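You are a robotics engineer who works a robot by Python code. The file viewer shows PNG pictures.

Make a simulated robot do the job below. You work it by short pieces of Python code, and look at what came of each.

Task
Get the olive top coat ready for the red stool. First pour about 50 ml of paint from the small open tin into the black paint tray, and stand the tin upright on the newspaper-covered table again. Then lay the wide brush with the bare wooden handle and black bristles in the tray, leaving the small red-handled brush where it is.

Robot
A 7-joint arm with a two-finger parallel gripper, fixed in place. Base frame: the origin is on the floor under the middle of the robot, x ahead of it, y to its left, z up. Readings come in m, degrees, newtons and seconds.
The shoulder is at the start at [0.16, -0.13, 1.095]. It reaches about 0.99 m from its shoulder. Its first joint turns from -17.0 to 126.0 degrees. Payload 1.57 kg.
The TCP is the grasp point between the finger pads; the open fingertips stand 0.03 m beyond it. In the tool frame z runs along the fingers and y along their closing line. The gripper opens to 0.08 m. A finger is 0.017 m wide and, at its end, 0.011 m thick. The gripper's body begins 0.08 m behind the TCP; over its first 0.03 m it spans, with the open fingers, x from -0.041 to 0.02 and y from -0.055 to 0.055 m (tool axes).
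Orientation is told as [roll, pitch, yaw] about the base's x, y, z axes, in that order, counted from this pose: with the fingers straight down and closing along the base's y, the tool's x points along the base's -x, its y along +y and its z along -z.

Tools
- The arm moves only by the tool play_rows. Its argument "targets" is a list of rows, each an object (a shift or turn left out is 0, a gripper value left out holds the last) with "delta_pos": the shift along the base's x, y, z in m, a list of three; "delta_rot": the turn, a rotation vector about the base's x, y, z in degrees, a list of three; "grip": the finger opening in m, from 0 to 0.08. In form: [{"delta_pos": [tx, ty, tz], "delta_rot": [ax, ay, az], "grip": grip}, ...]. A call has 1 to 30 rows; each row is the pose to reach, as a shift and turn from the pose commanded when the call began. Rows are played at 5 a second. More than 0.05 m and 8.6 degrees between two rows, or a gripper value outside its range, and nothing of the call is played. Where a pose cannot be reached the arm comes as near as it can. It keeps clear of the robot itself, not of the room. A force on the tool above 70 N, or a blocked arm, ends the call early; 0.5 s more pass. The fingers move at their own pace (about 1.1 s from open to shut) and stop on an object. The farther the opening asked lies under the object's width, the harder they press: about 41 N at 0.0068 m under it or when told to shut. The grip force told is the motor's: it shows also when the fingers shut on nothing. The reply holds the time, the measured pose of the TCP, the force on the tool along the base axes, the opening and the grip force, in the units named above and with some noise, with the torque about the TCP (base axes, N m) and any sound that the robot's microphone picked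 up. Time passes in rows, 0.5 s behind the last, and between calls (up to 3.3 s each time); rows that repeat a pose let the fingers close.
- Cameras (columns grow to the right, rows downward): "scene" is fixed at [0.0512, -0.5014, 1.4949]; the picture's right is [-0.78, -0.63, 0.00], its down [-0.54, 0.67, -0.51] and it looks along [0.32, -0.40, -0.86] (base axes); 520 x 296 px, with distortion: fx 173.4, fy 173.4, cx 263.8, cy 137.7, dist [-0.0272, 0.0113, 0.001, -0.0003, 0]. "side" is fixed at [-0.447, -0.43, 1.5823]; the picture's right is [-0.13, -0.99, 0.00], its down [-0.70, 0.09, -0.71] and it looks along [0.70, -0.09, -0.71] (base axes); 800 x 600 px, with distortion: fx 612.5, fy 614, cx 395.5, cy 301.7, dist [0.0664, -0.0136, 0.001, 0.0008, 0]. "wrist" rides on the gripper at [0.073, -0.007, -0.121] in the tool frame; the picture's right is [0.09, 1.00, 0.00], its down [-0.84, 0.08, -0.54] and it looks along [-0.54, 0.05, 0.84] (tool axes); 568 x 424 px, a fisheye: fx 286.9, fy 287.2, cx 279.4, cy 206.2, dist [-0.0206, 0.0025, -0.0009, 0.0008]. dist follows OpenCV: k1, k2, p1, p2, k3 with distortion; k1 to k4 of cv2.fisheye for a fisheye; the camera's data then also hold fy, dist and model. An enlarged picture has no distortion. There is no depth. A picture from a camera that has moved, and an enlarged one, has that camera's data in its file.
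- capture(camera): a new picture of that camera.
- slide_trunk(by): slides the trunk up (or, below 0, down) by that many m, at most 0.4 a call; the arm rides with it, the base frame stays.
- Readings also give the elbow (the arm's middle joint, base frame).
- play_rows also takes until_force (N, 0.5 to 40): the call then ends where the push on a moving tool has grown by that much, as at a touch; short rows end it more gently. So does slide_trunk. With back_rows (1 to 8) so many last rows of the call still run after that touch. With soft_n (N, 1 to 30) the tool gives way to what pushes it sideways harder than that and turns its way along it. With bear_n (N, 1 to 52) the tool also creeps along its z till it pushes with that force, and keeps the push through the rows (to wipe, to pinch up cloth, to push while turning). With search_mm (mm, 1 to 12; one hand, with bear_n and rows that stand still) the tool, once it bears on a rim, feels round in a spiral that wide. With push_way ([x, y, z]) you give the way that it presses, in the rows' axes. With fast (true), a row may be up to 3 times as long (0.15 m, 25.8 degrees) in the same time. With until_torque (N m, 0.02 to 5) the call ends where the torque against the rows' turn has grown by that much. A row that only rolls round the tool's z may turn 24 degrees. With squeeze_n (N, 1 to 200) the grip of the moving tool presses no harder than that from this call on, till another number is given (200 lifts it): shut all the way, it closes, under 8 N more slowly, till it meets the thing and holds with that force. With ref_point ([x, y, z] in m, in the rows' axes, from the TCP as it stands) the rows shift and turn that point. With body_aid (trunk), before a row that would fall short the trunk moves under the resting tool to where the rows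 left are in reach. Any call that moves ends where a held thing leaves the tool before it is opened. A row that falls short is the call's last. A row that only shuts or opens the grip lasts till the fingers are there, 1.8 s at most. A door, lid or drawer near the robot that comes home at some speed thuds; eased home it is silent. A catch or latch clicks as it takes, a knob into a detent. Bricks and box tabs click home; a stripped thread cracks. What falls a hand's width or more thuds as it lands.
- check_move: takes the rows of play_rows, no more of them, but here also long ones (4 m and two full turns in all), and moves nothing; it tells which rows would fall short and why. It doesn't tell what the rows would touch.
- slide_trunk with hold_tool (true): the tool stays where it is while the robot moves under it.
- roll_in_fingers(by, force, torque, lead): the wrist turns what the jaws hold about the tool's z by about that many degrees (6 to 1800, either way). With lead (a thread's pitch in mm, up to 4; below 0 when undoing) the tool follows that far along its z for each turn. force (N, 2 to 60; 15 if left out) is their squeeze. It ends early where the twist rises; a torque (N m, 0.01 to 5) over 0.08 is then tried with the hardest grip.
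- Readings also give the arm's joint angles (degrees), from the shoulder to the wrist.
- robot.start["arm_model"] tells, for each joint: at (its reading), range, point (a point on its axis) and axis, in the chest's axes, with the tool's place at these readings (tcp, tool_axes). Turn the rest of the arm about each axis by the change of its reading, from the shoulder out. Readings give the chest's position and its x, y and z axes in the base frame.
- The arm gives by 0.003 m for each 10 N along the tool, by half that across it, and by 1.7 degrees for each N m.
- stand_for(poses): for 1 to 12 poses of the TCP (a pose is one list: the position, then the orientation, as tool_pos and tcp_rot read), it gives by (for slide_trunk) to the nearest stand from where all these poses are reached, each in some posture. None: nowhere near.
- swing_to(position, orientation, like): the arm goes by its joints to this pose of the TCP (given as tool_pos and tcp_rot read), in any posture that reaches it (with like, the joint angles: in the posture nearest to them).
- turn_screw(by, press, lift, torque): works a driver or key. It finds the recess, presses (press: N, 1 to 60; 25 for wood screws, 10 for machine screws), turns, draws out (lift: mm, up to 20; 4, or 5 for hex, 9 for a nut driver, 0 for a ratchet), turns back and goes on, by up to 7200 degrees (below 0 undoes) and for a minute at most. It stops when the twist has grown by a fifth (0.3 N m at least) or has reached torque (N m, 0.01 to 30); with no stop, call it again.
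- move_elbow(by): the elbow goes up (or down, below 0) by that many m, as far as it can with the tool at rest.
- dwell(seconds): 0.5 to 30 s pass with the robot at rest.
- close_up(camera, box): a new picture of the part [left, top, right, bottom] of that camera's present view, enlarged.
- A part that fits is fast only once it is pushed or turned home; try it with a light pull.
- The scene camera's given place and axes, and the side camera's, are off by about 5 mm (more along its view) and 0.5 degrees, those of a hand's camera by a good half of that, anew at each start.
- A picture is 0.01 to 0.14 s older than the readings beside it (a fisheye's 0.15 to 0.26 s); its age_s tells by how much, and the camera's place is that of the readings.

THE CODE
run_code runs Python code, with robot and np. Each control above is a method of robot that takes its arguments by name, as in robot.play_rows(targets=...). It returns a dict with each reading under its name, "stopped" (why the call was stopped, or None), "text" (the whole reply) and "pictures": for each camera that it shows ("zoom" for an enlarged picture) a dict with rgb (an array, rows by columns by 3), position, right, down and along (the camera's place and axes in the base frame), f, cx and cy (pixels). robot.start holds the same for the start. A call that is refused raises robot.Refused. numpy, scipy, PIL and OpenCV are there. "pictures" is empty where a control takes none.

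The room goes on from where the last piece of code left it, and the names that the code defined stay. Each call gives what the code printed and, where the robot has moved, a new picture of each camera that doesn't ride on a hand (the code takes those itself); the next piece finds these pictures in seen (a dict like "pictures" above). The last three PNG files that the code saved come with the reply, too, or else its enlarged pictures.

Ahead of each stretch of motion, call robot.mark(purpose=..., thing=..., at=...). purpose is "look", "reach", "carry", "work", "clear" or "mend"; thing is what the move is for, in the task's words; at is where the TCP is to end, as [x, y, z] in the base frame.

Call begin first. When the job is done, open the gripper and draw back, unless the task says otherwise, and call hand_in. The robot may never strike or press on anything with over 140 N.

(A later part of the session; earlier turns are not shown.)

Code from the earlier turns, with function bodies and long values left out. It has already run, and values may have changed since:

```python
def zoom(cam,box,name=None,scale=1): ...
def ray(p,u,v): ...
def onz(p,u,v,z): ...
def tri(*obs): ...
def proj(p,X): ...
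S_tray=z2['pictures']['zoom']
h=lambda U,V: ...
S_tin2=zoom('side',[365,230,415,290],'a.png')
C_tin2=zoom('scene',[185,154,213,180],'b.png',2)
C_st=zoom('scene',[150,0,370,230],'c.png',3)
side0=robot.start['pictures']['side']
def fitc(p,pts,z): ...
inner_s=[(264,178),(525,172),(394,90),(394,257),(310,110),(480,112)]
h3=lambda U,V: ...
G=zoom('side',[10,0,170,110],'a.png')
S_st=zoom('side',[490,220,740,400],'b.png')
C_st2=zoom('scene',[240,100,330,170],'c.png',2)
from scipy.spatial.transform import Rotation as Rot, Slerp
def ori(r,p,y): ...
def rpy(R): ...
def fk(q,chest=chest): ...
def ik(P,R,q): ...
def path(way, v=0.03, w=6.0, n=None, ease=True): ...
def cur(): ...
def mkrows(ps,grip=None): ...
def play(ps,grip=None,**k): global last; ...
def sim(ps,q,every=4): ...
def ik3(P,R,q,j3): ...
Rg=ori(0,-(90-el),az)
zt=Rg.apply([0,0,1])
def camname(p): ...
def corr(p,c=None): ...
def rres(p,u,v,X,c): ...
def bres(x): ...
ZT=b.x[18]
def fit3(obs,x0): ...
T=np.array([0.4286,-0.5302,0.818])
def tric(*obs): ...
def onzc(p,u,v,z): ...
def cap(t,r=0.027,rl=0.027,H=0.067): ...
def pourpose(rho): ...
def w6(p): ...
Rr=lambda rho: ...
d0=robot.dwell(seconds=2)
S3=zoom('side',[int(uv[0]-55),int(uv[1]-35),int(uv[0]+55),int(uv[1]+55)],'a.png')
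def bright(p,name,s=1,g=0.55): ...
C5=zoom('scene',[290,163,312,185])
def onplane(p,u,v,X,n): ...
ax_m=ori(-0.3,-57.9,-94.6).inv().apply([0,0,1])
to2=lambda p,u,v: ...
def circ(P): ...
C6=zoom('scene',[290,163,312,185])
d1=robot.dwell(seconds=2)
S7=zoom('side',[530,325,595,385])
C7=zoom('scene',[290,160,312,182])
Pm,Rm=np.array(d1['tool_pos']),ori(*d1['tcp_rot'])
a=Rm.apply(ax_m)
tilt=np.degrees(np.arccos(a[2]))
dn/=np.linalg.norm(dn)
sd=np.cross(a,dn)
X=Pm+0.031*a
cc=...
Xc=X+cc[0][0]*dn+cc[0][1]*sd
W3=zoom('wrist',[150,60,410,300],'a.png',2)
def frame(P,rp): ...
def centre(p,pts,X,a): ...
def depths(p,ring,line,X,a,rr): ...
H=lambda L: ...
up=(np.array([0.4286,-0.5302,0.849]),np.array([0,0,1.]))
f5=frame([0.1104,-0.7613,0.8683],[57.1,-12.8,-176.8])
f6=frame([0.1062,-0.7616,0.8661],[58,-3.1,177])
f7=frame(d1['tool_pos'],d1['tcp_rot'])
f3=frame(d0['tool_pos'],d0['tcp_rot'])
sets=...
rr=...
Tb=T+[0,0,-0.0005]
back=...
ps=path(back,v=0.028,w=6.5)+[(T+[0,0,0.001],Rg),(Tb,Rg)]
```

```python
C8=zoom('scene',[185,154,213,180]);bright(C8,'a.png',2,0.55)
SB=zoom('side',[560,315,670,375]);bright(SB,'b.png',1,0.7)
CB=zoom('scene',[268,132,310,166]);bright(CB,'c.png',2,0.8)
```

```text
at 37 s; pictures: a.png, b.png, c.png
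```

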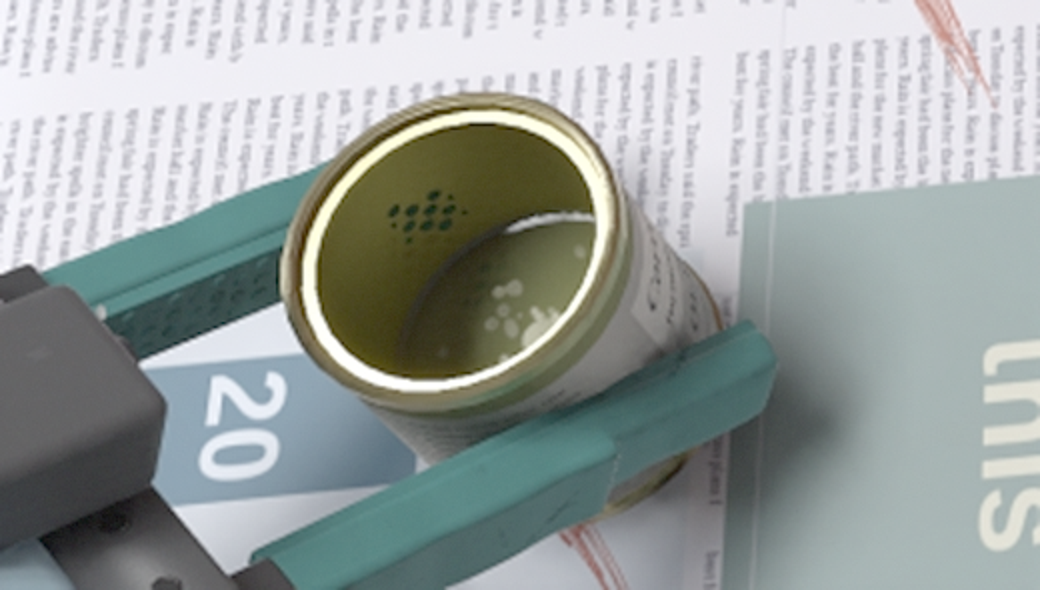

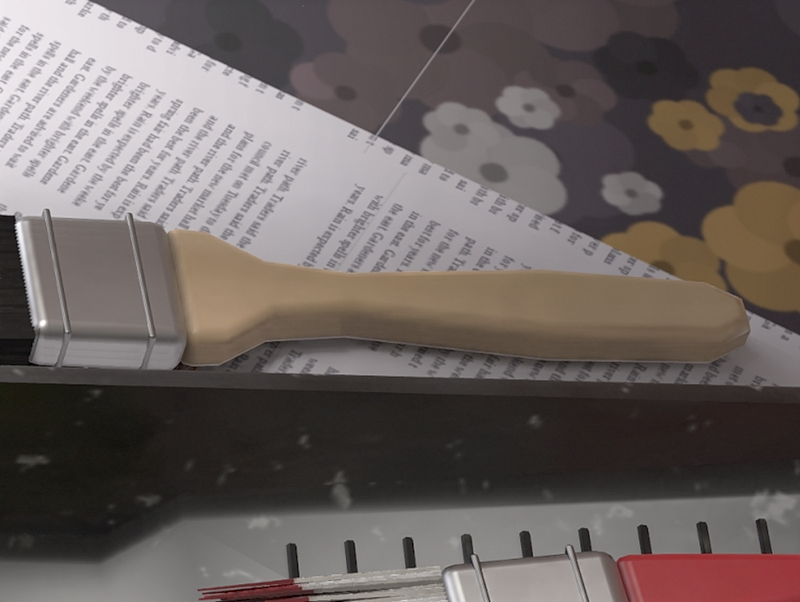

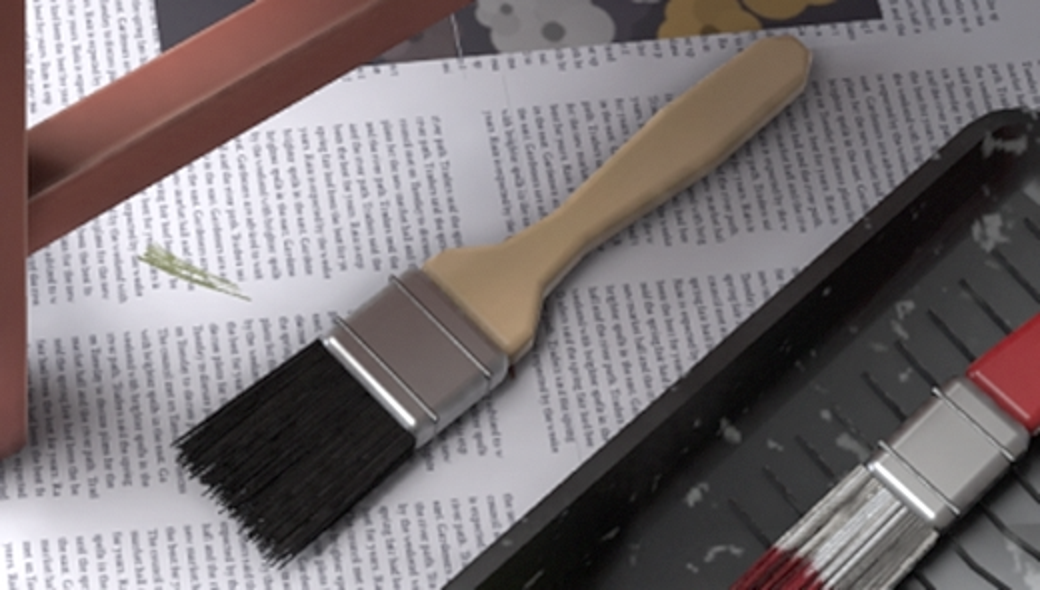

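```python
d8=depths(C8,H([(317,280),(475,123),(594,215),(415,380),(370,167),(540,333)]),H([(402,340),(435,272),(505,224),(555,212),(590,216)]),*up,0.0272);print(d8, 'poured',np.pi*27.2**2*(d8.mean()-depths(*sets['C0'],0.0272).mean())/1000)
print('wire1',tric((SB,47,211),(CB,*h(333,314))),tric((SB,68,331),(CB,*h(437,417))))
print('wire2',tric((SB,129,215),(CB,*h(391,275))),tric((SB,153,336),(CB,*h(490,377))))
print('end',tric((SB,747,315),(CB,*h(798,45))),tric((SB,747,320),(CB,*h(798,47)),(W3,*h(845,203))))
for n,q in dict(tipL=(175,446),tipR=(280,564),shL=(503,242),shR=(545,292),neckL=(553,208),neckR=(587,245),fatL=(660,110),fatR=(710,163),end=(798,45)).items(): print(n,onzc(CB,*h(*q),0.790))
print('side neck',onzc(SB,345,305,0.7885),'fat',onzc(SB,560,315,0.7885),' scene',onzc(CB,*h(570,228),0.7885),onzc(CB,*h(686,139),0.7885))
print('rail',tric((S_st,674,236),(C_st2,*h(745,127))),tric((S_st,662,281),(C_st2,*h(739,152))),tric((S_st,127,174),(C_st2,*h(314,368))))
print('legs',tric((S_st,606,415),(C_st2,*h(706,254))),tric((S_st,36,339),(C_st2,*h(271,510))))
print('seat',tric((side0,525,106),(C_st,*h3(722,385))),onzc(C_st,*h3(1135,189),1.202))
# gripper half widths from the start picture
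for n,q,x in [('rail L',(190,96),-.012),('rail R',(452,83),-.012),('blue L',(168,36),-.02),('blue R',(447,5),-.02)]:
    print(n,onplane(G,*q,np.array([0.709+x,0,0]),np.array([1.,0,0]))-[0.709,-0.0362,1.0866])
```

```text
[49.2527 47.6424 48.3562 48.7808 50.8176] poured 47.15609668055333
wire1 (array([ 0.2289, -0.8141,  0.792 ]), [0.0, 0.0]) (array([ 0.1899, -0.8055,  0.7953]), [0.0001, 0.0001])
wire2 (array([ 0.2233, -0.8316,  0.7943]), [0.0001, 0.0001]) (array([ 0.1859, -0.8237,  0.7953]), [0.0003, 0.0003])
end (array([ 0.1792, -0.9635,  0.7895]), [0.0007, 0.0007]) (array([ 0.1768, -0.9615,  0.7919]), [0.0009, 0.0018, 0.0011])
tipL [ 0.2383 -0.7591  0.79  ]
tipR [ 0.1979 -0.7504  0.79  ]
shL [ 0.207  -0.8605  0.79  ]
shR [ 0.1899 -0.8552  0.79  ]
neckL [ 0.2026 -0.8774  0.79  ]
neckR [ 0.1892 -0.8738  0.79  ]
fatL [ 0.1972 -0.9209  0.79  ]
fatR [ 0.1775 -0.9155  0.79  ]
end [ 0.1791 -0.9624  0.79  ]
side neck [ 0.195  -0.8745  0.7885] fat [ 0.1858 -0.9224  0.7885]  scene [ 0.1959 -0.876   0.7885] [ 0.1869 -0.9186  0.7885]
rail (array([ 0.1881, -0.9875,  0.9108]), [0.0012, 0.0012]) (array([ 0.1887, -0.9946,  0.8799]), [0.0006, 0.0006]) (array([ 0.2707, -0.7423,  0.906 ]), [0.0004, 0.0004])
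legs (array([ 0.1863, -0.9972,  0.7818]), [0.0002, 0.0002]) (array([ 0.2801, -0.7137,  0.7793]), [0.0005, 0.0005])
seat (array([ 0.2658, -0.6883,  1.2006]), [0.0002, 0.0002]) [ 0.1564 -1.0306  1.202 ]
rail L [-0.012   0.0448  0.0963]
rail R [-0.012  -0.039   0.0966]
blue L [-0.02    0.0415  0.1179]
blue R [-0.02   -0.0477  0.1236]
at 37 s; pictures: none, as the robot has not moved
```

```python
def grid(x,y,z,s=0.005):
    g=[np.linspace(a,b,max(2,int(abs(b-a)/s)+1)) for a,b in (x,y,z)];return np.stack(np.meshgrid(*g),-1).reshape(-1,3)
def handpts(w):
    F=[]
    for s in (-1,1):
        F+=[grid((-.0085,.0085),(s*w/2,s*(w/2+.011)),(0,.03)),grid((-.0095,.0095),(s*w/2,s*(w/2+.016)),(-.095,0.002))]
    B=[grid((-.015,.015),(-.044,.044),(-.10,-.08)),grid((-.021,.021),(-.046,.046),(-.125,-.10)),grid((-.041,0),(-.017,.017),(-.115,-.075)),grid((.062,.096),(-.021,.007),(-.15,-.113))]
    c=grid((-.04,.04),(-.04,.04),(-.2,-.125));B.append(c[np.hypot(c[:,0],c[:,1])<.04])
    c=grid((-.06,.06),(-.06,.06),(-.06,.06),.008);B.append(c[np.linalg.norm(c,axis=1)<.06]+[0,0,-.225])
    return np.vstack(F),np.vstack(B)
so=np.array([0.2801,-0.7137]);su=np.array([0.1863,-0.9972])-so;L=np.linalg.norm(su);su/=L;sn=np.array([-su[1],su[0]])
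def boxd(Q,lo,hi):
    d=np.maximum(np.array(lo)-Q,Q-np.array(hi));return (np.linalg.norm(np.maximum(d,0),axis=1)+np.minimum(d.max(1),0)).min()
def stoold(X):
    Q=np.c_[(X[:,:2]-so)@su,(X[:,:2]-so)@sn,X[:,2]]
    return np.array([boxd(Q,(0,0,.878),(L,.02,.911)),boxd(Q,(0,0,.78),(.03,.03,1.2)),boxd(Q,(-.02,-.022,1.13),(.35,.35,1.203))])
ta=np.array([-0.158,-0.9874]);tb=np.array([0.9874,-0.158]);tc=np.array([0.0681,-0.8149])
t2=lambda X:np.array([(X[:2]-tc)@ta,(X[:2]-tc)@tb,X[2]])
print('ramp top',t2(onzc(S_tray,290,268,0.800)),'floor end',t2(onzc(S_tray,258,285,0.783)),'outer',t2(onzc(S_tray,310,500,0.781)),t2(onzc(S_tray,365,483,0.798)))
print('ribs',[t2(np.array(x)) for x in ([-0.0028,-0.92,0.8174],[0.0164,-0.811,0.8065],[0.1008,-0.9368,0.8178],[0.1191,-0.83,0.8037])],'red',[t2(np.array(x)) for x in ([0.081,-0.8005,0.804],[0.063,-0.983,0.846])])
bu=np.array([-0.185,-0.9827,0]);neck=np.array([0.1956,-0.8755,0.788])
def bpose(e,dyaw,lean,w=0.03,gap=0.001,G=neck):
    R=Rot.from_rotvec(bu*np.radians(lean))*ori(0,-(90-e),-100.7+dyaw)
    F,B=handpts(w);z=R.apply([0,0,1])
    P=G.copy();low=(P+R.apply(F))[:,2].min()
    P=P+z*(ZT+gap-low)/z[2]
    return P,R
for e in (80,70,62,55):
    for dy,le in ((0,5),(0,10),(0,14),(8,5),(8,10),(14,5),(14,8)):
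        P,R=bpose(e,dy,le,0.026);F,B=handpts(0.026)
        tipz=[(P+R.apply([x,s*.007,.03]))[2].round(4) for s in(-1,1) for x in (.0085,-.0085)]
        print(e,dy,le,stoold(P+R.apply(np.vstack([F,B]))),'tip z',np.array(tipz))
```

```text
ramp top [-0.0181  0.0612  0.8   ] floor end [-0.0306  0.0631  0.783 ] outer [-0.0273 -0.0636  0.781 ] [-0.0056 -0.0644  0.798 ]
ribs [array([ 0.115 , -0.0534,  0.8174]), array([ 0.0043, -0.0517,  0.8065]), array([0.1152, 0.0515, 0.8178]), array([0.0069, 0.0527, 0.8037])] red [array([-0.0163,  0.0105,  0.804 ]), array([0.1668, 0.0215, 0.846 ])]
80 0 5 [-0.0042  0.0587  0.0422] tip z [0.7831 0.7861 0.7844 0.7873]
80 0 10 [0.006  0.0686 0.0528] tip z [0.7846 0.7875 0.787  0.7899]
80 0 14 [0.0145 0.0768 0.0641] tip z [0.7858 0.7886 0.7892 0.792 ]
80 8 5 [-0.0024  0.0701  0.0452] tip z [0.7831 0.7863 0.7843 0.7875]
80 8 10 [0.0078 0.0838 0.0572] tip z [0.7846 0.7879 0.787  0.7903]
80 14 5 [-0.0006  0.0729  0.0474] tip z [0.7831 0.7864 0.7843 0.7876]
80 14 8 [0.0055 0.0805 0.0541] tip z [0.784  0.7874 0.7858 0.7893]
70 0 5 [-0.0017  0.0329  0.0533] tip z [0.7831 0.7889 0.7844 0.7902]
70 0 10 [0.0084 0.0487 0.0638] tip z [0.7846 0.7903 0.787  0.7928]
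70 0 14 [0.0169 0.0626 0.0742] tip z [0.7858 0.7914 0.7892 0.7948]
70 8 5 [0.0026 0.0417 0.0583] tip z [0.7831 0.7891 0.7843 0.7903]
70 8 10 [0.0129 0.0593 0.0715] tip z [0.7846 0.7907 0.787  0.7931]
70 14 5 [0.0064 0.0512 0.0631] tip z [0.7831 0.7892 0.7843 0.7904]
70 14 8 [0.0125 0.0621 0.0716] tip z [0.784  0.7903 0.7858 0.7921]
62 0 5 [-0.      0.0156  0.0665] tip z [0.7831 0.7911 0.7844 0.7923]
62 0 10 [0.0099 0.0344 0.076 ] tip z [0.7846 0.7925 0.787  0.7949]
62 0 14 [0.0182 0.0497 0.0848] tip z [0.7858 0.7935 0.7892 0.7969]
62 8 5 [0.0064 0.0345 0.0741] tip z [0.7831 0.7913 0.7843 0.7925]
62 8 10 [0.0165 0.0517 0.0862] tip z [0.7846 0.7928 0.787  0.7952]
62 14 5 [0.0117 0.0476 0.0816] tip z [0.7831 0.7914 0.7843 0.7925]
62 14 8 [0.0177 0.0581 0.0892] tip z [0.784  0.7924 0.7858 0.7943]
55 0 5 [0.0013 0.0134 0.082 ] tip z [0.7831 0.7929 0.7844 0.7941]
55 0 10 [0.0109 0.0305 0.0898] tip z [0.7846 0.7942 0.787  0.7966]
55 0 14 [0.018  0.0442 0.0973] tip z [0.7858 0.7952 0.7892 0.7986]
55 8 5 [0.0095 0.0328 0.0915] tip z [0.7831 0.793  0.7843 0.7942]
55 8 10 [0.0193 0.0494 0.1021] tip z [0.7846 0.7945 0.787  0.7969]
55 14 5 [0.0161 0.0468 0.0992] tip z [0.7831 0.7931 0.7843 0.7943]
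55 14 8 [0.0219 0.0554 0.107 ] tip z [0.784  0.7941 0.7858 0.796 ]
at 37 s; pictures: none, as the robot has not moved
```

```python
PB,RB=bpose(71,6,10,0.028);zb=RB.apply([0,0,1]);print(PB,rpy(RB))
hov=PB-0.085*zb
Tb=T+[0,0,-0.0015]
ret=Tb-0.06*zt+[0,0,0.025]
way=[w6((Tb,Rg)),w6((ret,Rg)),[0.395,-0.485,0.915,0,-54,-92],[0.27,-0.575,0.925,0,-36,-84],[0.175,-0.68,0.925,0,-24,-88],[0.165,-0.785,0.915,*(0.5*np.array([0,-22,-90])+0.5*rpy(RB))],w6((hov,RB))]
ps=path(way,v=0.032,w=6);print(len(ps))
q=sim(ps,np.array(last['joint angles']),2)
def tind(X): 
    dr=np.hypot(X[:,0]-0.4295,X[:,1]+0.529)-0.0295;dz=X[:,2]-0.851
    return np.hypot(np.maximum(dr,0),np.maximum(dz,0)).min()
gr=[0.08]*6+[0.028]*(len(ps)-6)
for i,(P,R) in enumerate(ps):
    X=P+R.apply(np.vstack(handpts(0.08 if i<11 else 0.028)));print(i,P,stoold(X),round(tind(X),3))
for sg in (1,-1):
    print(robot.check_move(targets=mkrows(ps+[(PB,RB)]+[(PB,RB*Rot.from_euler('z',sg*a,degrees=True)) for a in (60,120,170)]))['text'])
for j3 in (-10,0,15): print(ik3(PB,RB,[90,60,0,90,0,30,0],j3))
```

```text
[ 0.1915 -0.8645  0.8166] [ 10.5725 -19.7353 -98.2151]
21
0 [ 27.  54.  -8. 133.  57. -55.  10.] step 1.6 elbow [ 0.47 -0.29  1.3 ] wrist [ 0.45 -0.33  0.94]
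2 [ 23.  47.  -7. 138.  63. -55.   7.] step 4.0 elbow [ 0.45 -0.26  1.34] wrist [ 0.45 -0.29  0.98]
4 [ 26.  36.  -9. 145.  56. -51.   4.] step 6.7 elbow [ 0.4  -0.25  1.4 ] wrist [ 0.41 -0.3   1.04]
6 [ 37.  30. -12. 149.  38. -43.   5.] step 10.4 elbow [ 0.34 -0.28  1.43] wrist [ 0.35 -0.34  1.07]
8 [ 53.  26. -14. 146.  16. -30.   5.] step 10.4 elbow [ 0.28 -0.3   1.44] wrist [ 0.29 -0.4   1.1 ]
10 [ 68.  25. -11. 138.   1. -17.   8.] step 7.2 elbow [ 0.23 -0.32  1.44] wrist [ 0.24 -0.47  1.11]
12 [ 83.  27.  -2. 129. -10.  -4.  10.] step 7.8 elbow [ 0.18 -0.35  1.43] wrist [ 0.19 -0.53  1.12]
14 [ 91.  32.   3. 117. -11.   8.  10.] step 5.9 elbow [ 0.16 -0.38  1.42] wrist [ 0.17 -0.59  1.13]
16 [ 96.  39.   8. 104.  -9.  16.   9.] step 7.1 elbow [ 0.14 -0.41  1.39] wrist [ 0.16 -0.66  1.13]
18 [99. 47. 12. 89. -7. 24.  7.] step 6.9 elbow [ 0.12 -0.45  1.34] wrist [ 0.15 -0.73  1.12]
20 [100.  52.  14.  82.  -5.  26.   8.] step 2.4 elbow [ 0.11 -0.47  1.31] wrist [ 0.15 -0.75  1.1 ]
0 [ 0.4302 -0.5187  0.8246] [0.2021 0.1916 0.3397] 0.01
1 [ 0.4322 -0.4982  0.8412] [0.2167 0.2115 0.3441] 0.01
2 [ 0.433  -0.4812  0.8641] [0.2292 0.2278 0.3438] 0.014
3 [ 0.4265 -0.4803  0.8893] [0.2265 0.2264 0.324 ] 0.02
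4 [ 0.4009 -0.4839  0.9129] [0.2139 0.2139 0.2989] 0.038
5 [ 0.3773 -0.4911  0.9179] [0.1997 0.1997 0.2822] 0.042
6 [ 0.3521 -0.5058  0.921 ] [0.1799 0.1799 0.2557] 0.044
7 [ 0.326  -0.5256  0.9231] [0.158  0.158  0.2262] 0.05
8 [ 0.3001 -0.5479  0.9244] [0.1376 0.1376 0.1983] 0.069
9 [ 0.2757 -0.5699  0.925 ] [0.1223 0.1223 0.1749] 0.094
10 [ 0.2518 -0.5904  0.925 ] [0.1047 0.1047 0.1545] 0.121
11 [ 0.226  -0.6118  0.925 ] [0.0861 0.0861 0.1342] 0.173
12 [ 0.2018 -0.6344  0.925 ] [0.079  0.079  0.1145] 0.202
13 [ 0.1833 -0.6585  0.925 ] [0.0794 0.0794 0.0948] 0.229
14 [ 0.1742 -0.6843  0.925 ] [0.0794 0.0783 0.0759] 0.249
15 [ 0.1698 -0.7137  0.9236] [0.0744 0.0687 0.0583] 0.269
16 [ 0.1666 -0.7456  0.9206] [0.0671 0.0636 0.0519] 0.279
17 [ 0.1651 -0.7768  0.9163] [0.0583 0.0656 0.0487] 0.289
18 [ 0.1682 -0.8054  0.9091] [0.0458 0.0647 0.0432] 0.296
19 [ 0.1758 -0.825   0.9001] [0.0319 0.0657 0.0375] 0.296
20 [ 0.18   -0.8344  0.8953] [0.0248 0.0646 0.0355] 0.297
would fall short: row 6, 7, 8, 9 (row 6: joint 4 at its end (1 is at the shoulder); short by 0.006 m and 1.0 degrees; another posture of the arm reaches the last pose; with body_aid the robot looks for a place from which the rows are in reach)
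would fall short: row 6, 7, 8, 9 (row 6: joint 4 at its end (1 is at the shoulder); short by 0.006 m and 1.0 degrees; another posture of the arm reaches the last pose; with body_aid the robot looks for a place from which the rows are in reach)
(array([ 84.3671,  62.4116, -10.    ,  72.8765,  35.179 ,  27.7887,
       -19.9555]), np.float64(2.0846345180741485e-10))
(array([89.9802, 61.9763,  0.    , 72.8769, 18.235 , 25.2705, -8.7871]), np.float64(8.851589971643467e-12))
(array([ 98.3632,  62.9551,  15.    ,  72.881 , -10.3072,  24.6786,
        11.1216]), np.float64(4.2922242890937587e-10))
at 37 s; pictures: scene, side
```

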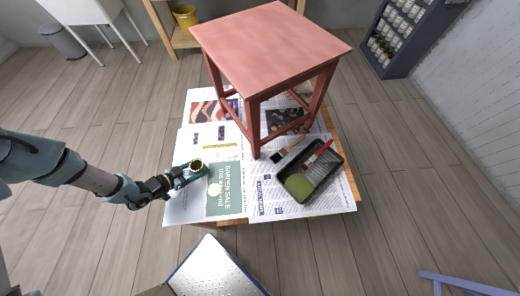

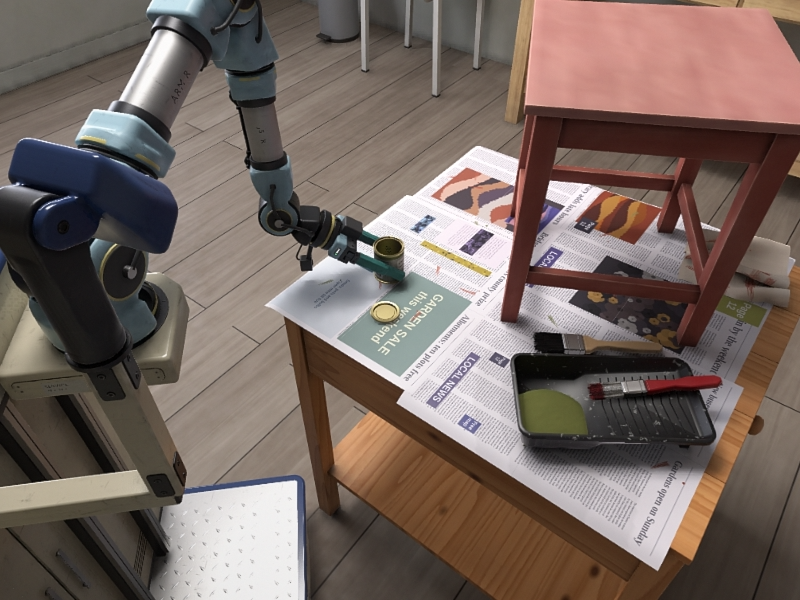

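```python
way=[w6((Tb,Rg)),[0.4305,-0.512,0.858,0,-57,-95],[0.427,-0.512,0.895,0,-54,-95],[0.37,-0.54,0.912,0,-47,-92],[0.27,-0.595,0.912,0,-35,-85],[0.175,-0.68,0.91,0,-24,-88],[0.165,-0.785,0.905,*(0.5*np.array([0,-22,-90])+0.5*rpy(RB))],w6((hov,RB))]
ps=path(way,v=0.03,w=6);print(len(ps))
q=sim(ps,np.array(last['joint angles']),3)
for i,(P,R) in enumerate(ps):
    X=P+R.apply(np.vstack(handpts(0.08 if i<11 else 0.028)));print(i,P,stoold(X),round(tind(X),3))
for sg in (1,-1):
    print(robot.check_move(targets=mkrows(ps+[(PB,RB)]+[(PB,RB*Rot.from_euler('z',sg*a,degrees=True)) for a in (60,120,170)]))['text'])
```

```text
21
0 [ 28.  54.  -9. 132.  56. -55.  10.] step 1.2 elbow [ 0.47 -0.3   1.3 ] wrist [ 0.45 -0.33  0.94]
3 [ 27.  39. -10. 137.  61. -46.  -0.] step 5.5 elbow [ 0.41 -0.27  1.38] wrist [ 0.44 -0.33  1.03]
6 [ 44.  31. -12. 142.  36. -34.   1.] step 9.3 elbow [ 0.33 -0.3   1.42] wrist [ 0.35 -0.39  1.07]
9 [ 65.  28.  -9. 138.   9. -20.   3.] step 7.2 elbow [ 0.25 -0.34  1.43] wrist [ 0.26 -0.46  1.1 ]
12 [ 85.  30.  -1. 126.  -4.  -3.   5.] step 6.2 elbow [ 0.18 -0.37  1.42] wrist [ 0.19 -0.55  1.11]
15 [ 92.  37.   3. 110.  -5.  11.   4.] step 6.1 elbow [ 0.15 -0.4   1.39] wrist [ 0.16 -0.63  1.12]
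18 [97. 47.  9. 89. -1. 23.  3.] step 6.7 elbow [ 0.13 -0.45  1.34] wrist [ 0.15 -0.73  1.11]
20 [98. 51. 11. 82.  0. 26.  4.] step 2.4 elbow [ 0.12 -0.47  1.32] wrist [ 0.15 -0.75  1.1 ]
0 [ 0.4295 -0.5241  0.8253] [0.1969 0.1863 0.3351] 0.01
1 [ 0.4304 -0.5145  0.8441] [0.2009 0.1957 0.3291] 0.01
2 [ 0.4299 -0.512   0.8735] [0.1991 0.198  0.3109] 0.01
3 [ 0.4256 -0.5123  0.8973] [0.1971 0.1967 0.2924] 0.022
4 [ 0.4032 -0.5229  0.9074] [0.1794 0.1794 0.2679] 0.031
5 [ 0.3728 -0.5386  0.912 ] [0.1547 0.1547 0.24  ] 0.034
6 [ 0.3474 -0.5515  0.912 ] [0.1364 0.1364 0.2189] 0.039
7 [ 0.3217 -0.5646  0.912 ] [0.1214 0.1214 0.1985] 0.055
8 [ 0.2963 -0.5784  0.912 ] [0.1095 0.1095 0.179 ] 0.077
9 [ 0.2722 -0.5935  0.912 ] [0.1032 0.1032 0.1613] 0.101
10 [ 0.2472 -0.6099  0.9119] [0.0844 0.0844 0.1432] 0.127
11 [ 0.2205 -0.6276  0.9115] [0.0736 0.0736 0.1219] 0.179
12 [ 0.1964 -0.6468  0.911 ] [0.0744 0.0744 0.1035] 0.208
13 [ 0.1796 -0.6677  0.9104] [0.0793 0.0793 0.0885] 0.232
14 [ 0.1729 -0.691   0.9097] [0.0774 0.0762 0.0716] 0.248
15 [ 0.1691 -0.7187  0.9087] [0.0724 0.0681 0.0567] 0.264
16 [ 0.1663 -0.7488  0.9074] [0.0656 0.0637 0.052 ] 0.274
17 [ 0.1651 -0.7784  0.9055] [0.0576 0.0657 0.0487] 0.285
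18 [ 0.1685 -0.8059  0.902 ] [0.0454 0.0646 0.0435] 0.293
19 [ 0.1759 -0.8251  0.8976] [0.0318 0.0657 0.038 ] 0.295
20 [ 0.18   -0.8344  0.8953] [0.0248 0.0646 0.0355] 0.297
every row is in reach
every row is in reach
at 37 s; pictures: scene, side
```

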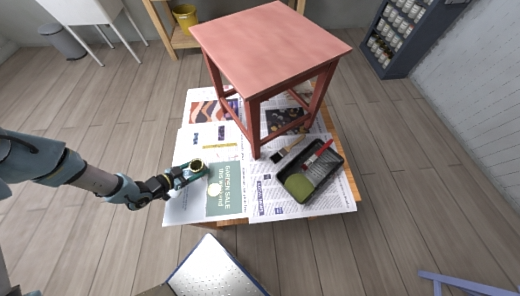

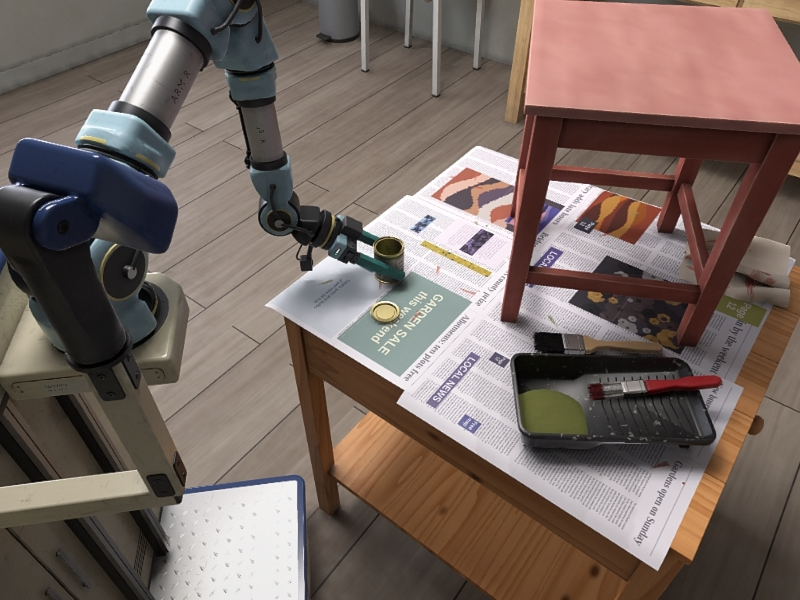

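```python
robot.mark(purpose='clear',thing='small open tin',at=ps[3][0].tolist())
play([(Tb,Rg),(Tb,Rg)],grip=[None,0.08])
assert last['width']>0.075
robot.mark(purpose='reach',thing='wide brush with the wooden handle',at=PB.tolist())
play(ps,grip=[0.08]*7+[0.028]*(len(ps)-7))
W4=robot.capture(camera='wrist')['pictures']['wrist'];bright(W4,'a.png',2,0.8)
W4z=zoom('wrist',[200,20,380,200]);bright(W4z,'b.png',2,0.8)
S9=zoom('side',[500,220,700,380],'c.png')
```

```text
time: 37.4
tool_pos: [0.4294, -0.5283, 0.8166]
tcp_rot: [-0.4, -58.1, -94.6]
wrist_force: [-0.5, -0.3, 0.1]
moment: [-0.02, 0.0, 0.02]
width: 0.0801
grip_force: 0.1
joint angles: [27.9, 55.4, -8.7, 131.1, 55.8, -55.2, 10.6]
elbow: [0.4692, -0.3005, 1.2906]
joints allow a turn about the tool's z of: [220.0, -260.0]
trunk travel left (down, up): [-0.67, 0.12]
chest position: [0.1612, -0.0001, 1.0957]
chest axes: [[1.0, 0.0, -0.0005], [0.0, 1.0, 0.0002], [0.0005, -0.0002, 1.0]]
cmd [  0.4286  -0.5302   0.8165  -0.     -58.     -95.    ]
time: 42.1
tool_pos: [0.181, -0.8364, 0.8966]
tcp_rot: [10.5, -19.9, -98.0]
wrist_force: [0.0, 0.6, -0.4]
moment: [0.02, -0.05, 0.02]
width: 0.0275
grip_force: 0.0
joint angles: [96.7, 51.1, 9.4, 82.3, 2.5, 26.2, 2.1]
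elbow: [0.1282, -0.4678, 1.3191]
joints allow a turn about the tool's z of: [210.0, -220.0]
trunk travel left (down, up): [-0.67, 0.12]
chest position: [0.1608, -0.0006, 1.0958]
chest axes: [[1.0, 0.0, -0.0001], [0.0, 1.0, 0.0006], [0.0001, -0.0006, 1.0]]
cmd [  0.18    -0.8344   0.8953  10.5725 -19.7353 -98.2151]
at 42 s; pictures: scene, side, a.png, b.png, c.png
```

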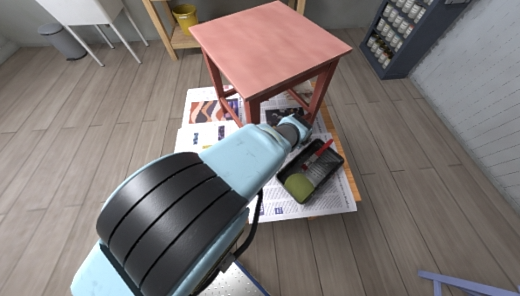

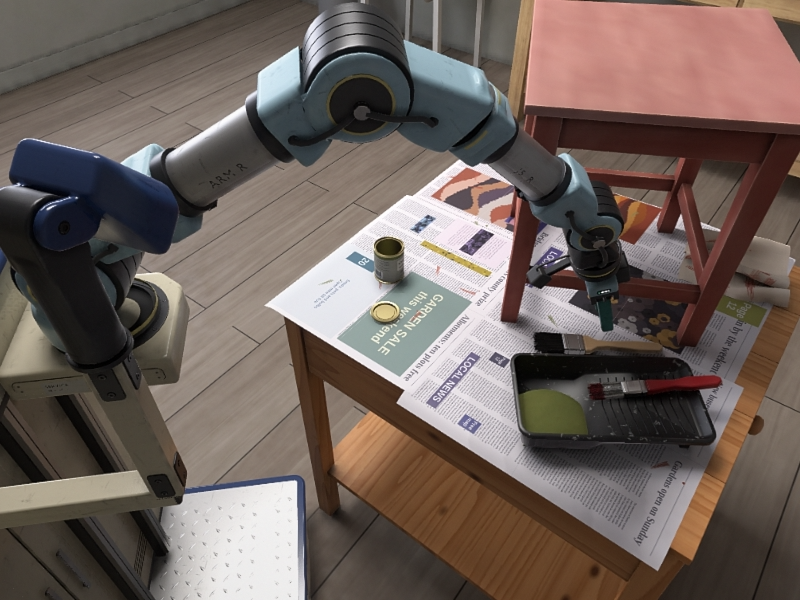

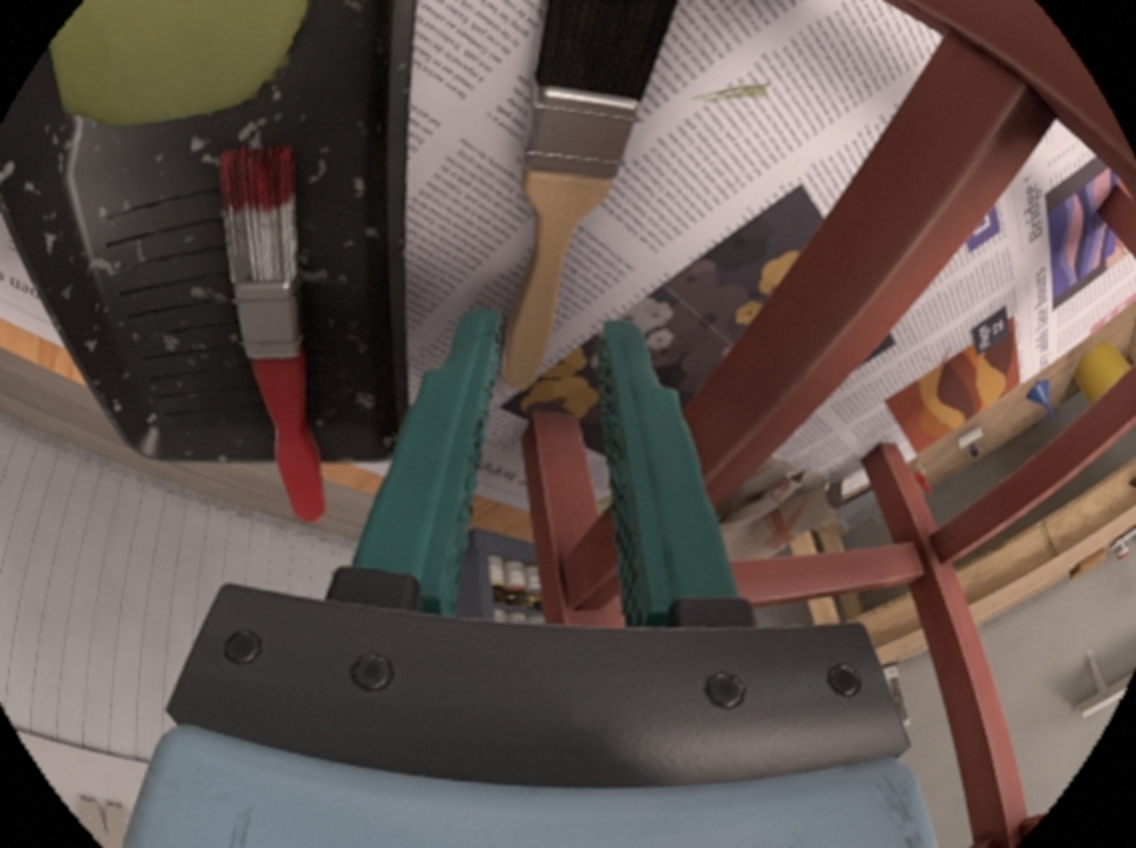

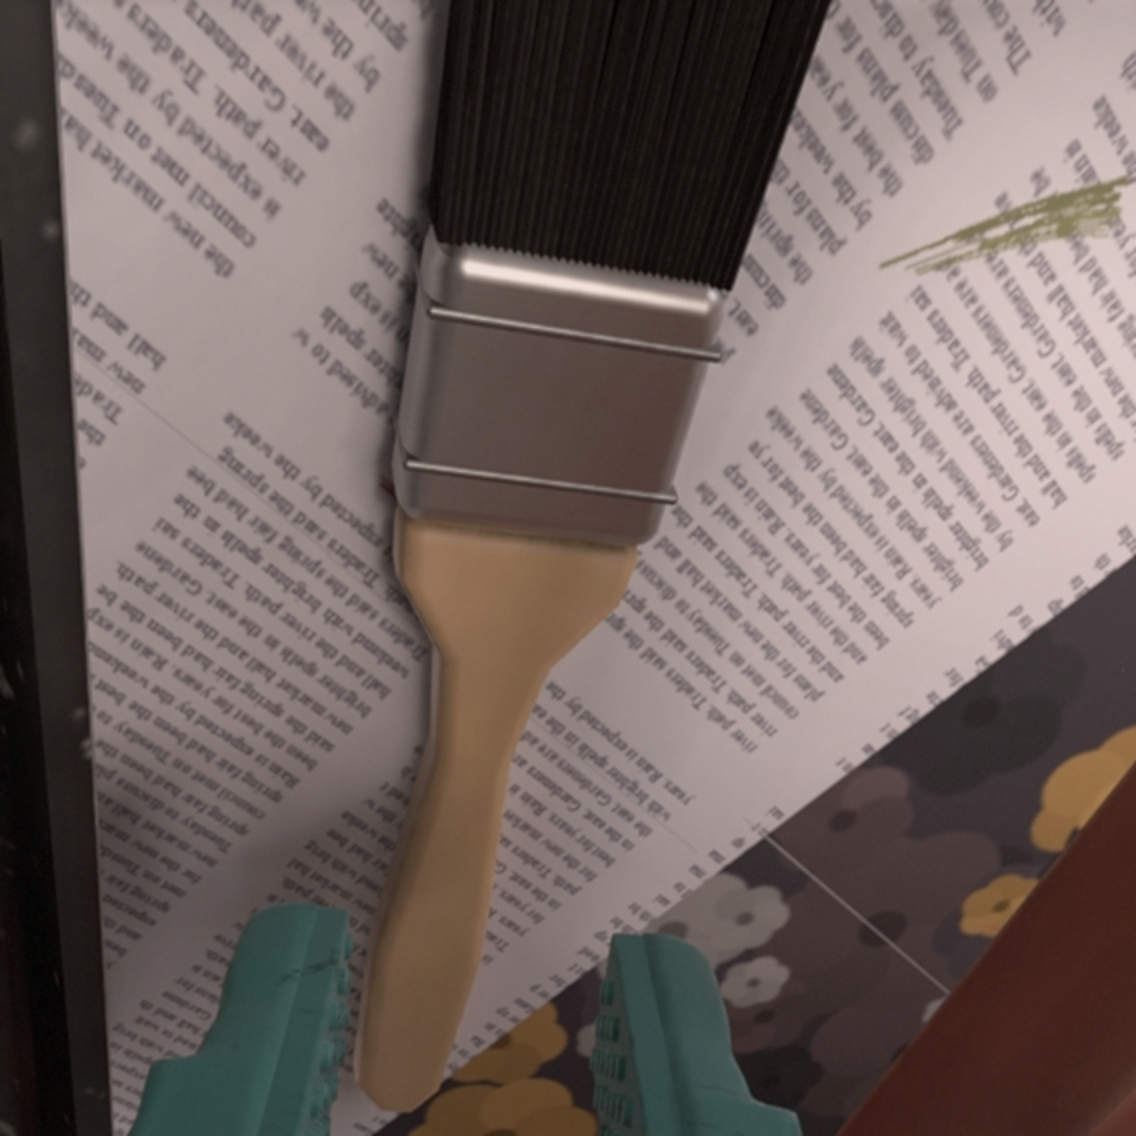

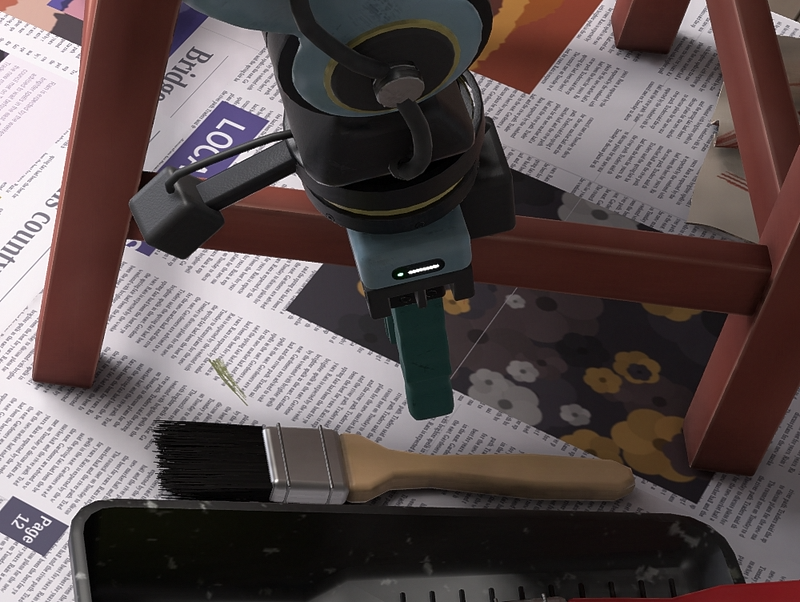

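```python
print('stroke',tric((W4z,*h(880,266)),(CB,*h(250,298)),(S9,246,404)))
print('flower',tric((W4z,*h(755,983)),(SB,527,107)),tric((W4z,*h(744,917)),(SB,494,172)))
print('wire',tric((W4z,*h(432,312)),(SB,68,331),(CB,*h(437,417))),tric((W4z,*h(408,463)),(SB,153,336),(CB,*h(490,377))))
print('neck',onzc(W4z,*h(468,775),0.788),onzc(W4z,*h(431,920),0.788),onzc(W4z,*h(396,1105),0.788))
print('proj neck',proj(corr(W4z),neck)*2+.5)
print('rail top edge',[ ((onzc(W4,*h(*q),0.908)[:2]-so)@sn).round(4) for q in [(1024,88),(850,305),(705,475)]],'bottom edge',[((onzc(W4,*h(*q),0.879)[:2]-so)@sn).round(4) for q in [(946,36),(825,215),(686,408)]])
print('paint edge',[t2(onzc(W4,*h(*q),0.787)) for q in [(75,117),(200,115),(280,60)]])
print('spots',t2(tric((W4,*h(197,143)),(S_tray,312,372))[0]),tric((W4,*h(197,143)),(S_tray,312,372))[1])
CT=zoom('side',[500,345,730,460]);bright(CT,'a.png',1,0.55)
Wt=zoom('wrist',[0,0,190,240]);bright(Wt,'b.png',2,0.55)
```

```text
stroke (array([ 0.252 , -0.8079,  0.7816]), [0.001, 0.0008, 0.0002])
flower (array([ 0.2583, -0.9472,  0.7795]), [0.0003, 0.0003]) (array([ 0.2604, -0.9472,  0.7569]), [0.0026, 0.0026])
wire (array([ 0.1907, -0.8056,  0.794 ]), [0.0011, 0.0004, 0.0008]) (array([ 0.187 , -0.8242,  0.7935]), [0.0009, 0.0007, 0.0008])
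neck [ 0.1961 -0.8799  0.788 ] [ 0.189  -0.9123  0.788 ] [ 0.1801 -0.9654  0.788 ]
proj neck [[464.6377 753.7108]]
rail top edge [np.float64(-0.002), np.float64(-0.0055), np.float64(-0.0037)] bottom edge [np.float64(0.0018), np.float64(0.0007), np.float64(0.0017)]
paint edge [array([-0.0363, -0.0603,  0.787 ]), array([-0.027 , -0.0032,  0.787 ]), array([-0.045 ,  0.0301,  0.787 ])]
spots [-0.0191 -0.0017  0.7972] [0.0009, 0.0009]
at 42 s; pictures: a.png, b.png
```

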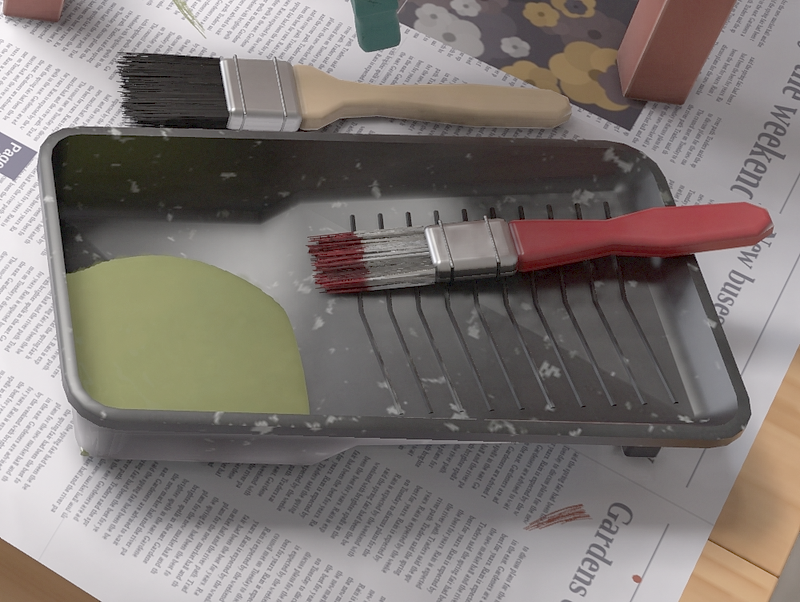

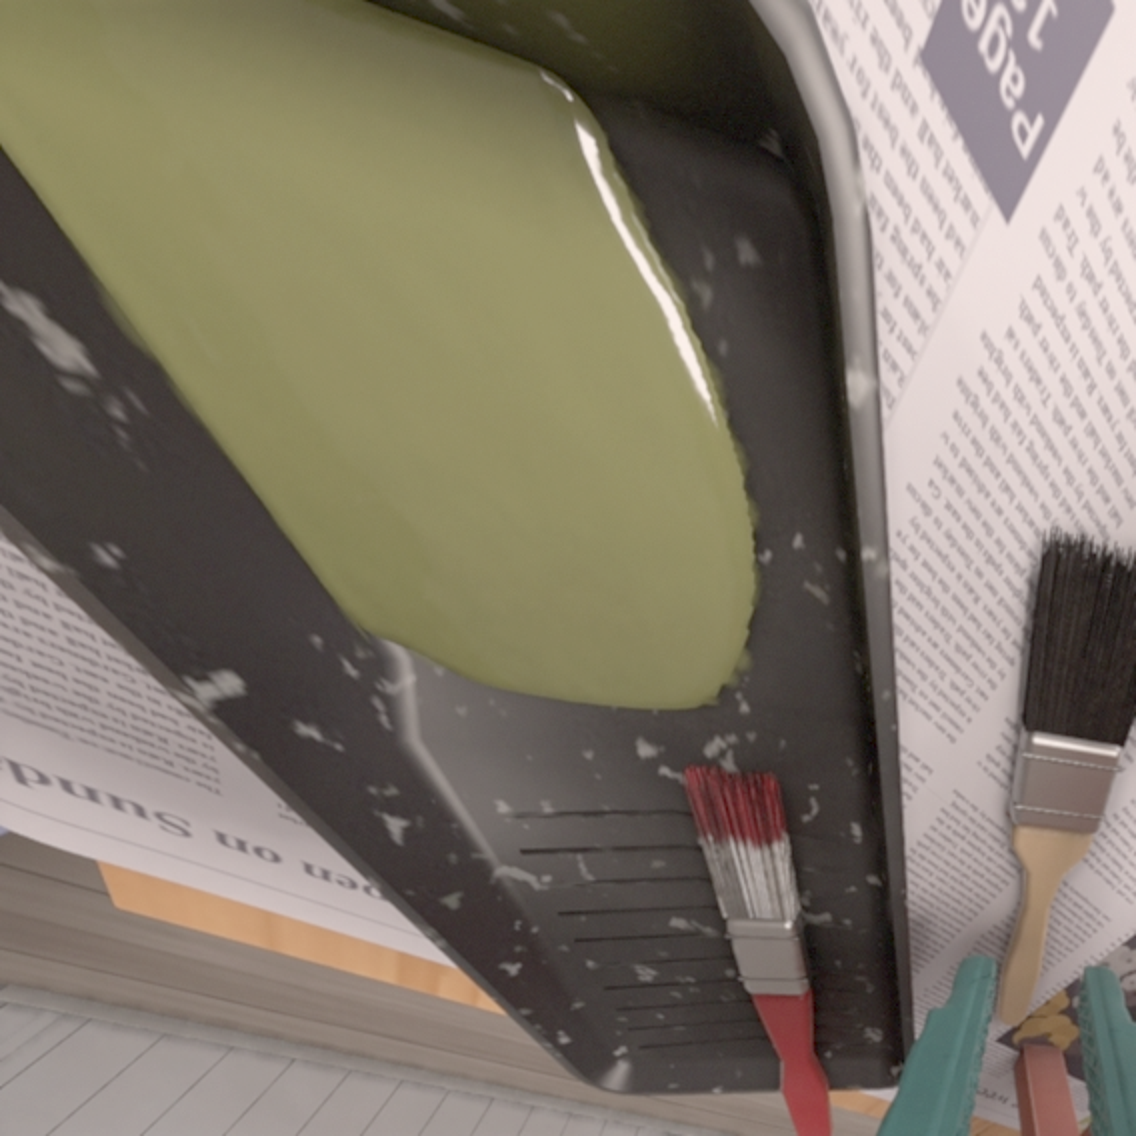

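```python
neck=np.array([0.1960,-0.8765,0.788])
PB,RB=bpose(71,6,10,0.028,gap=0.0,G=neck)
robot.mark(purpose='reach',thing='wide brush with the wooden handle',at=PB.tolist())
play([(PB-d*zb,RB) for d in (0.07,0.055,0.04,0.028,0.018,0.01,0.005,0.002,0.0)],until_force=4)
print(last['stopped'])
W5=zoom('wrist',[200,60,360,220]);bright(W5,'a.png',2,0.7)
S10=zoom('side',[560,300,670,375]);bright(S10,'b.png',1,0.7)
```

```text
time: 46.1
tool_pos: [0.1918, -0.867, 0.8161]
tcp_rot: [10.5, -19.8, -98.0]
wrist_force: [-0.3, -0.3, -0.1]
moment: [0.02, 0.03, -0.03]
width: 0.0275
grip_force: 0.1
joint angles: [94.6, 62.6, 8.3, 72.4, 2.4, 24.6, 2.2]
elbow: [0.134, -0.5023, 1.2453]
joints allow a turn about the tool's z of: [210.0, -220.0]
trunk travel left (down, up): [-0.67, 0.12]
chest position: [0.1608, -0.0007, 1.0958]
chest axes: [[1.0, 0.0, -0.0002], [0.0, 1.0, 0.0008], [0.0002, -0.0008, 1.0]]
cmd [  0.192   -0.8659   0.8156  10.5725 -19.7353 -98.2151]
None
at 46 s; pictures: scene, side, a.png, b.png
```

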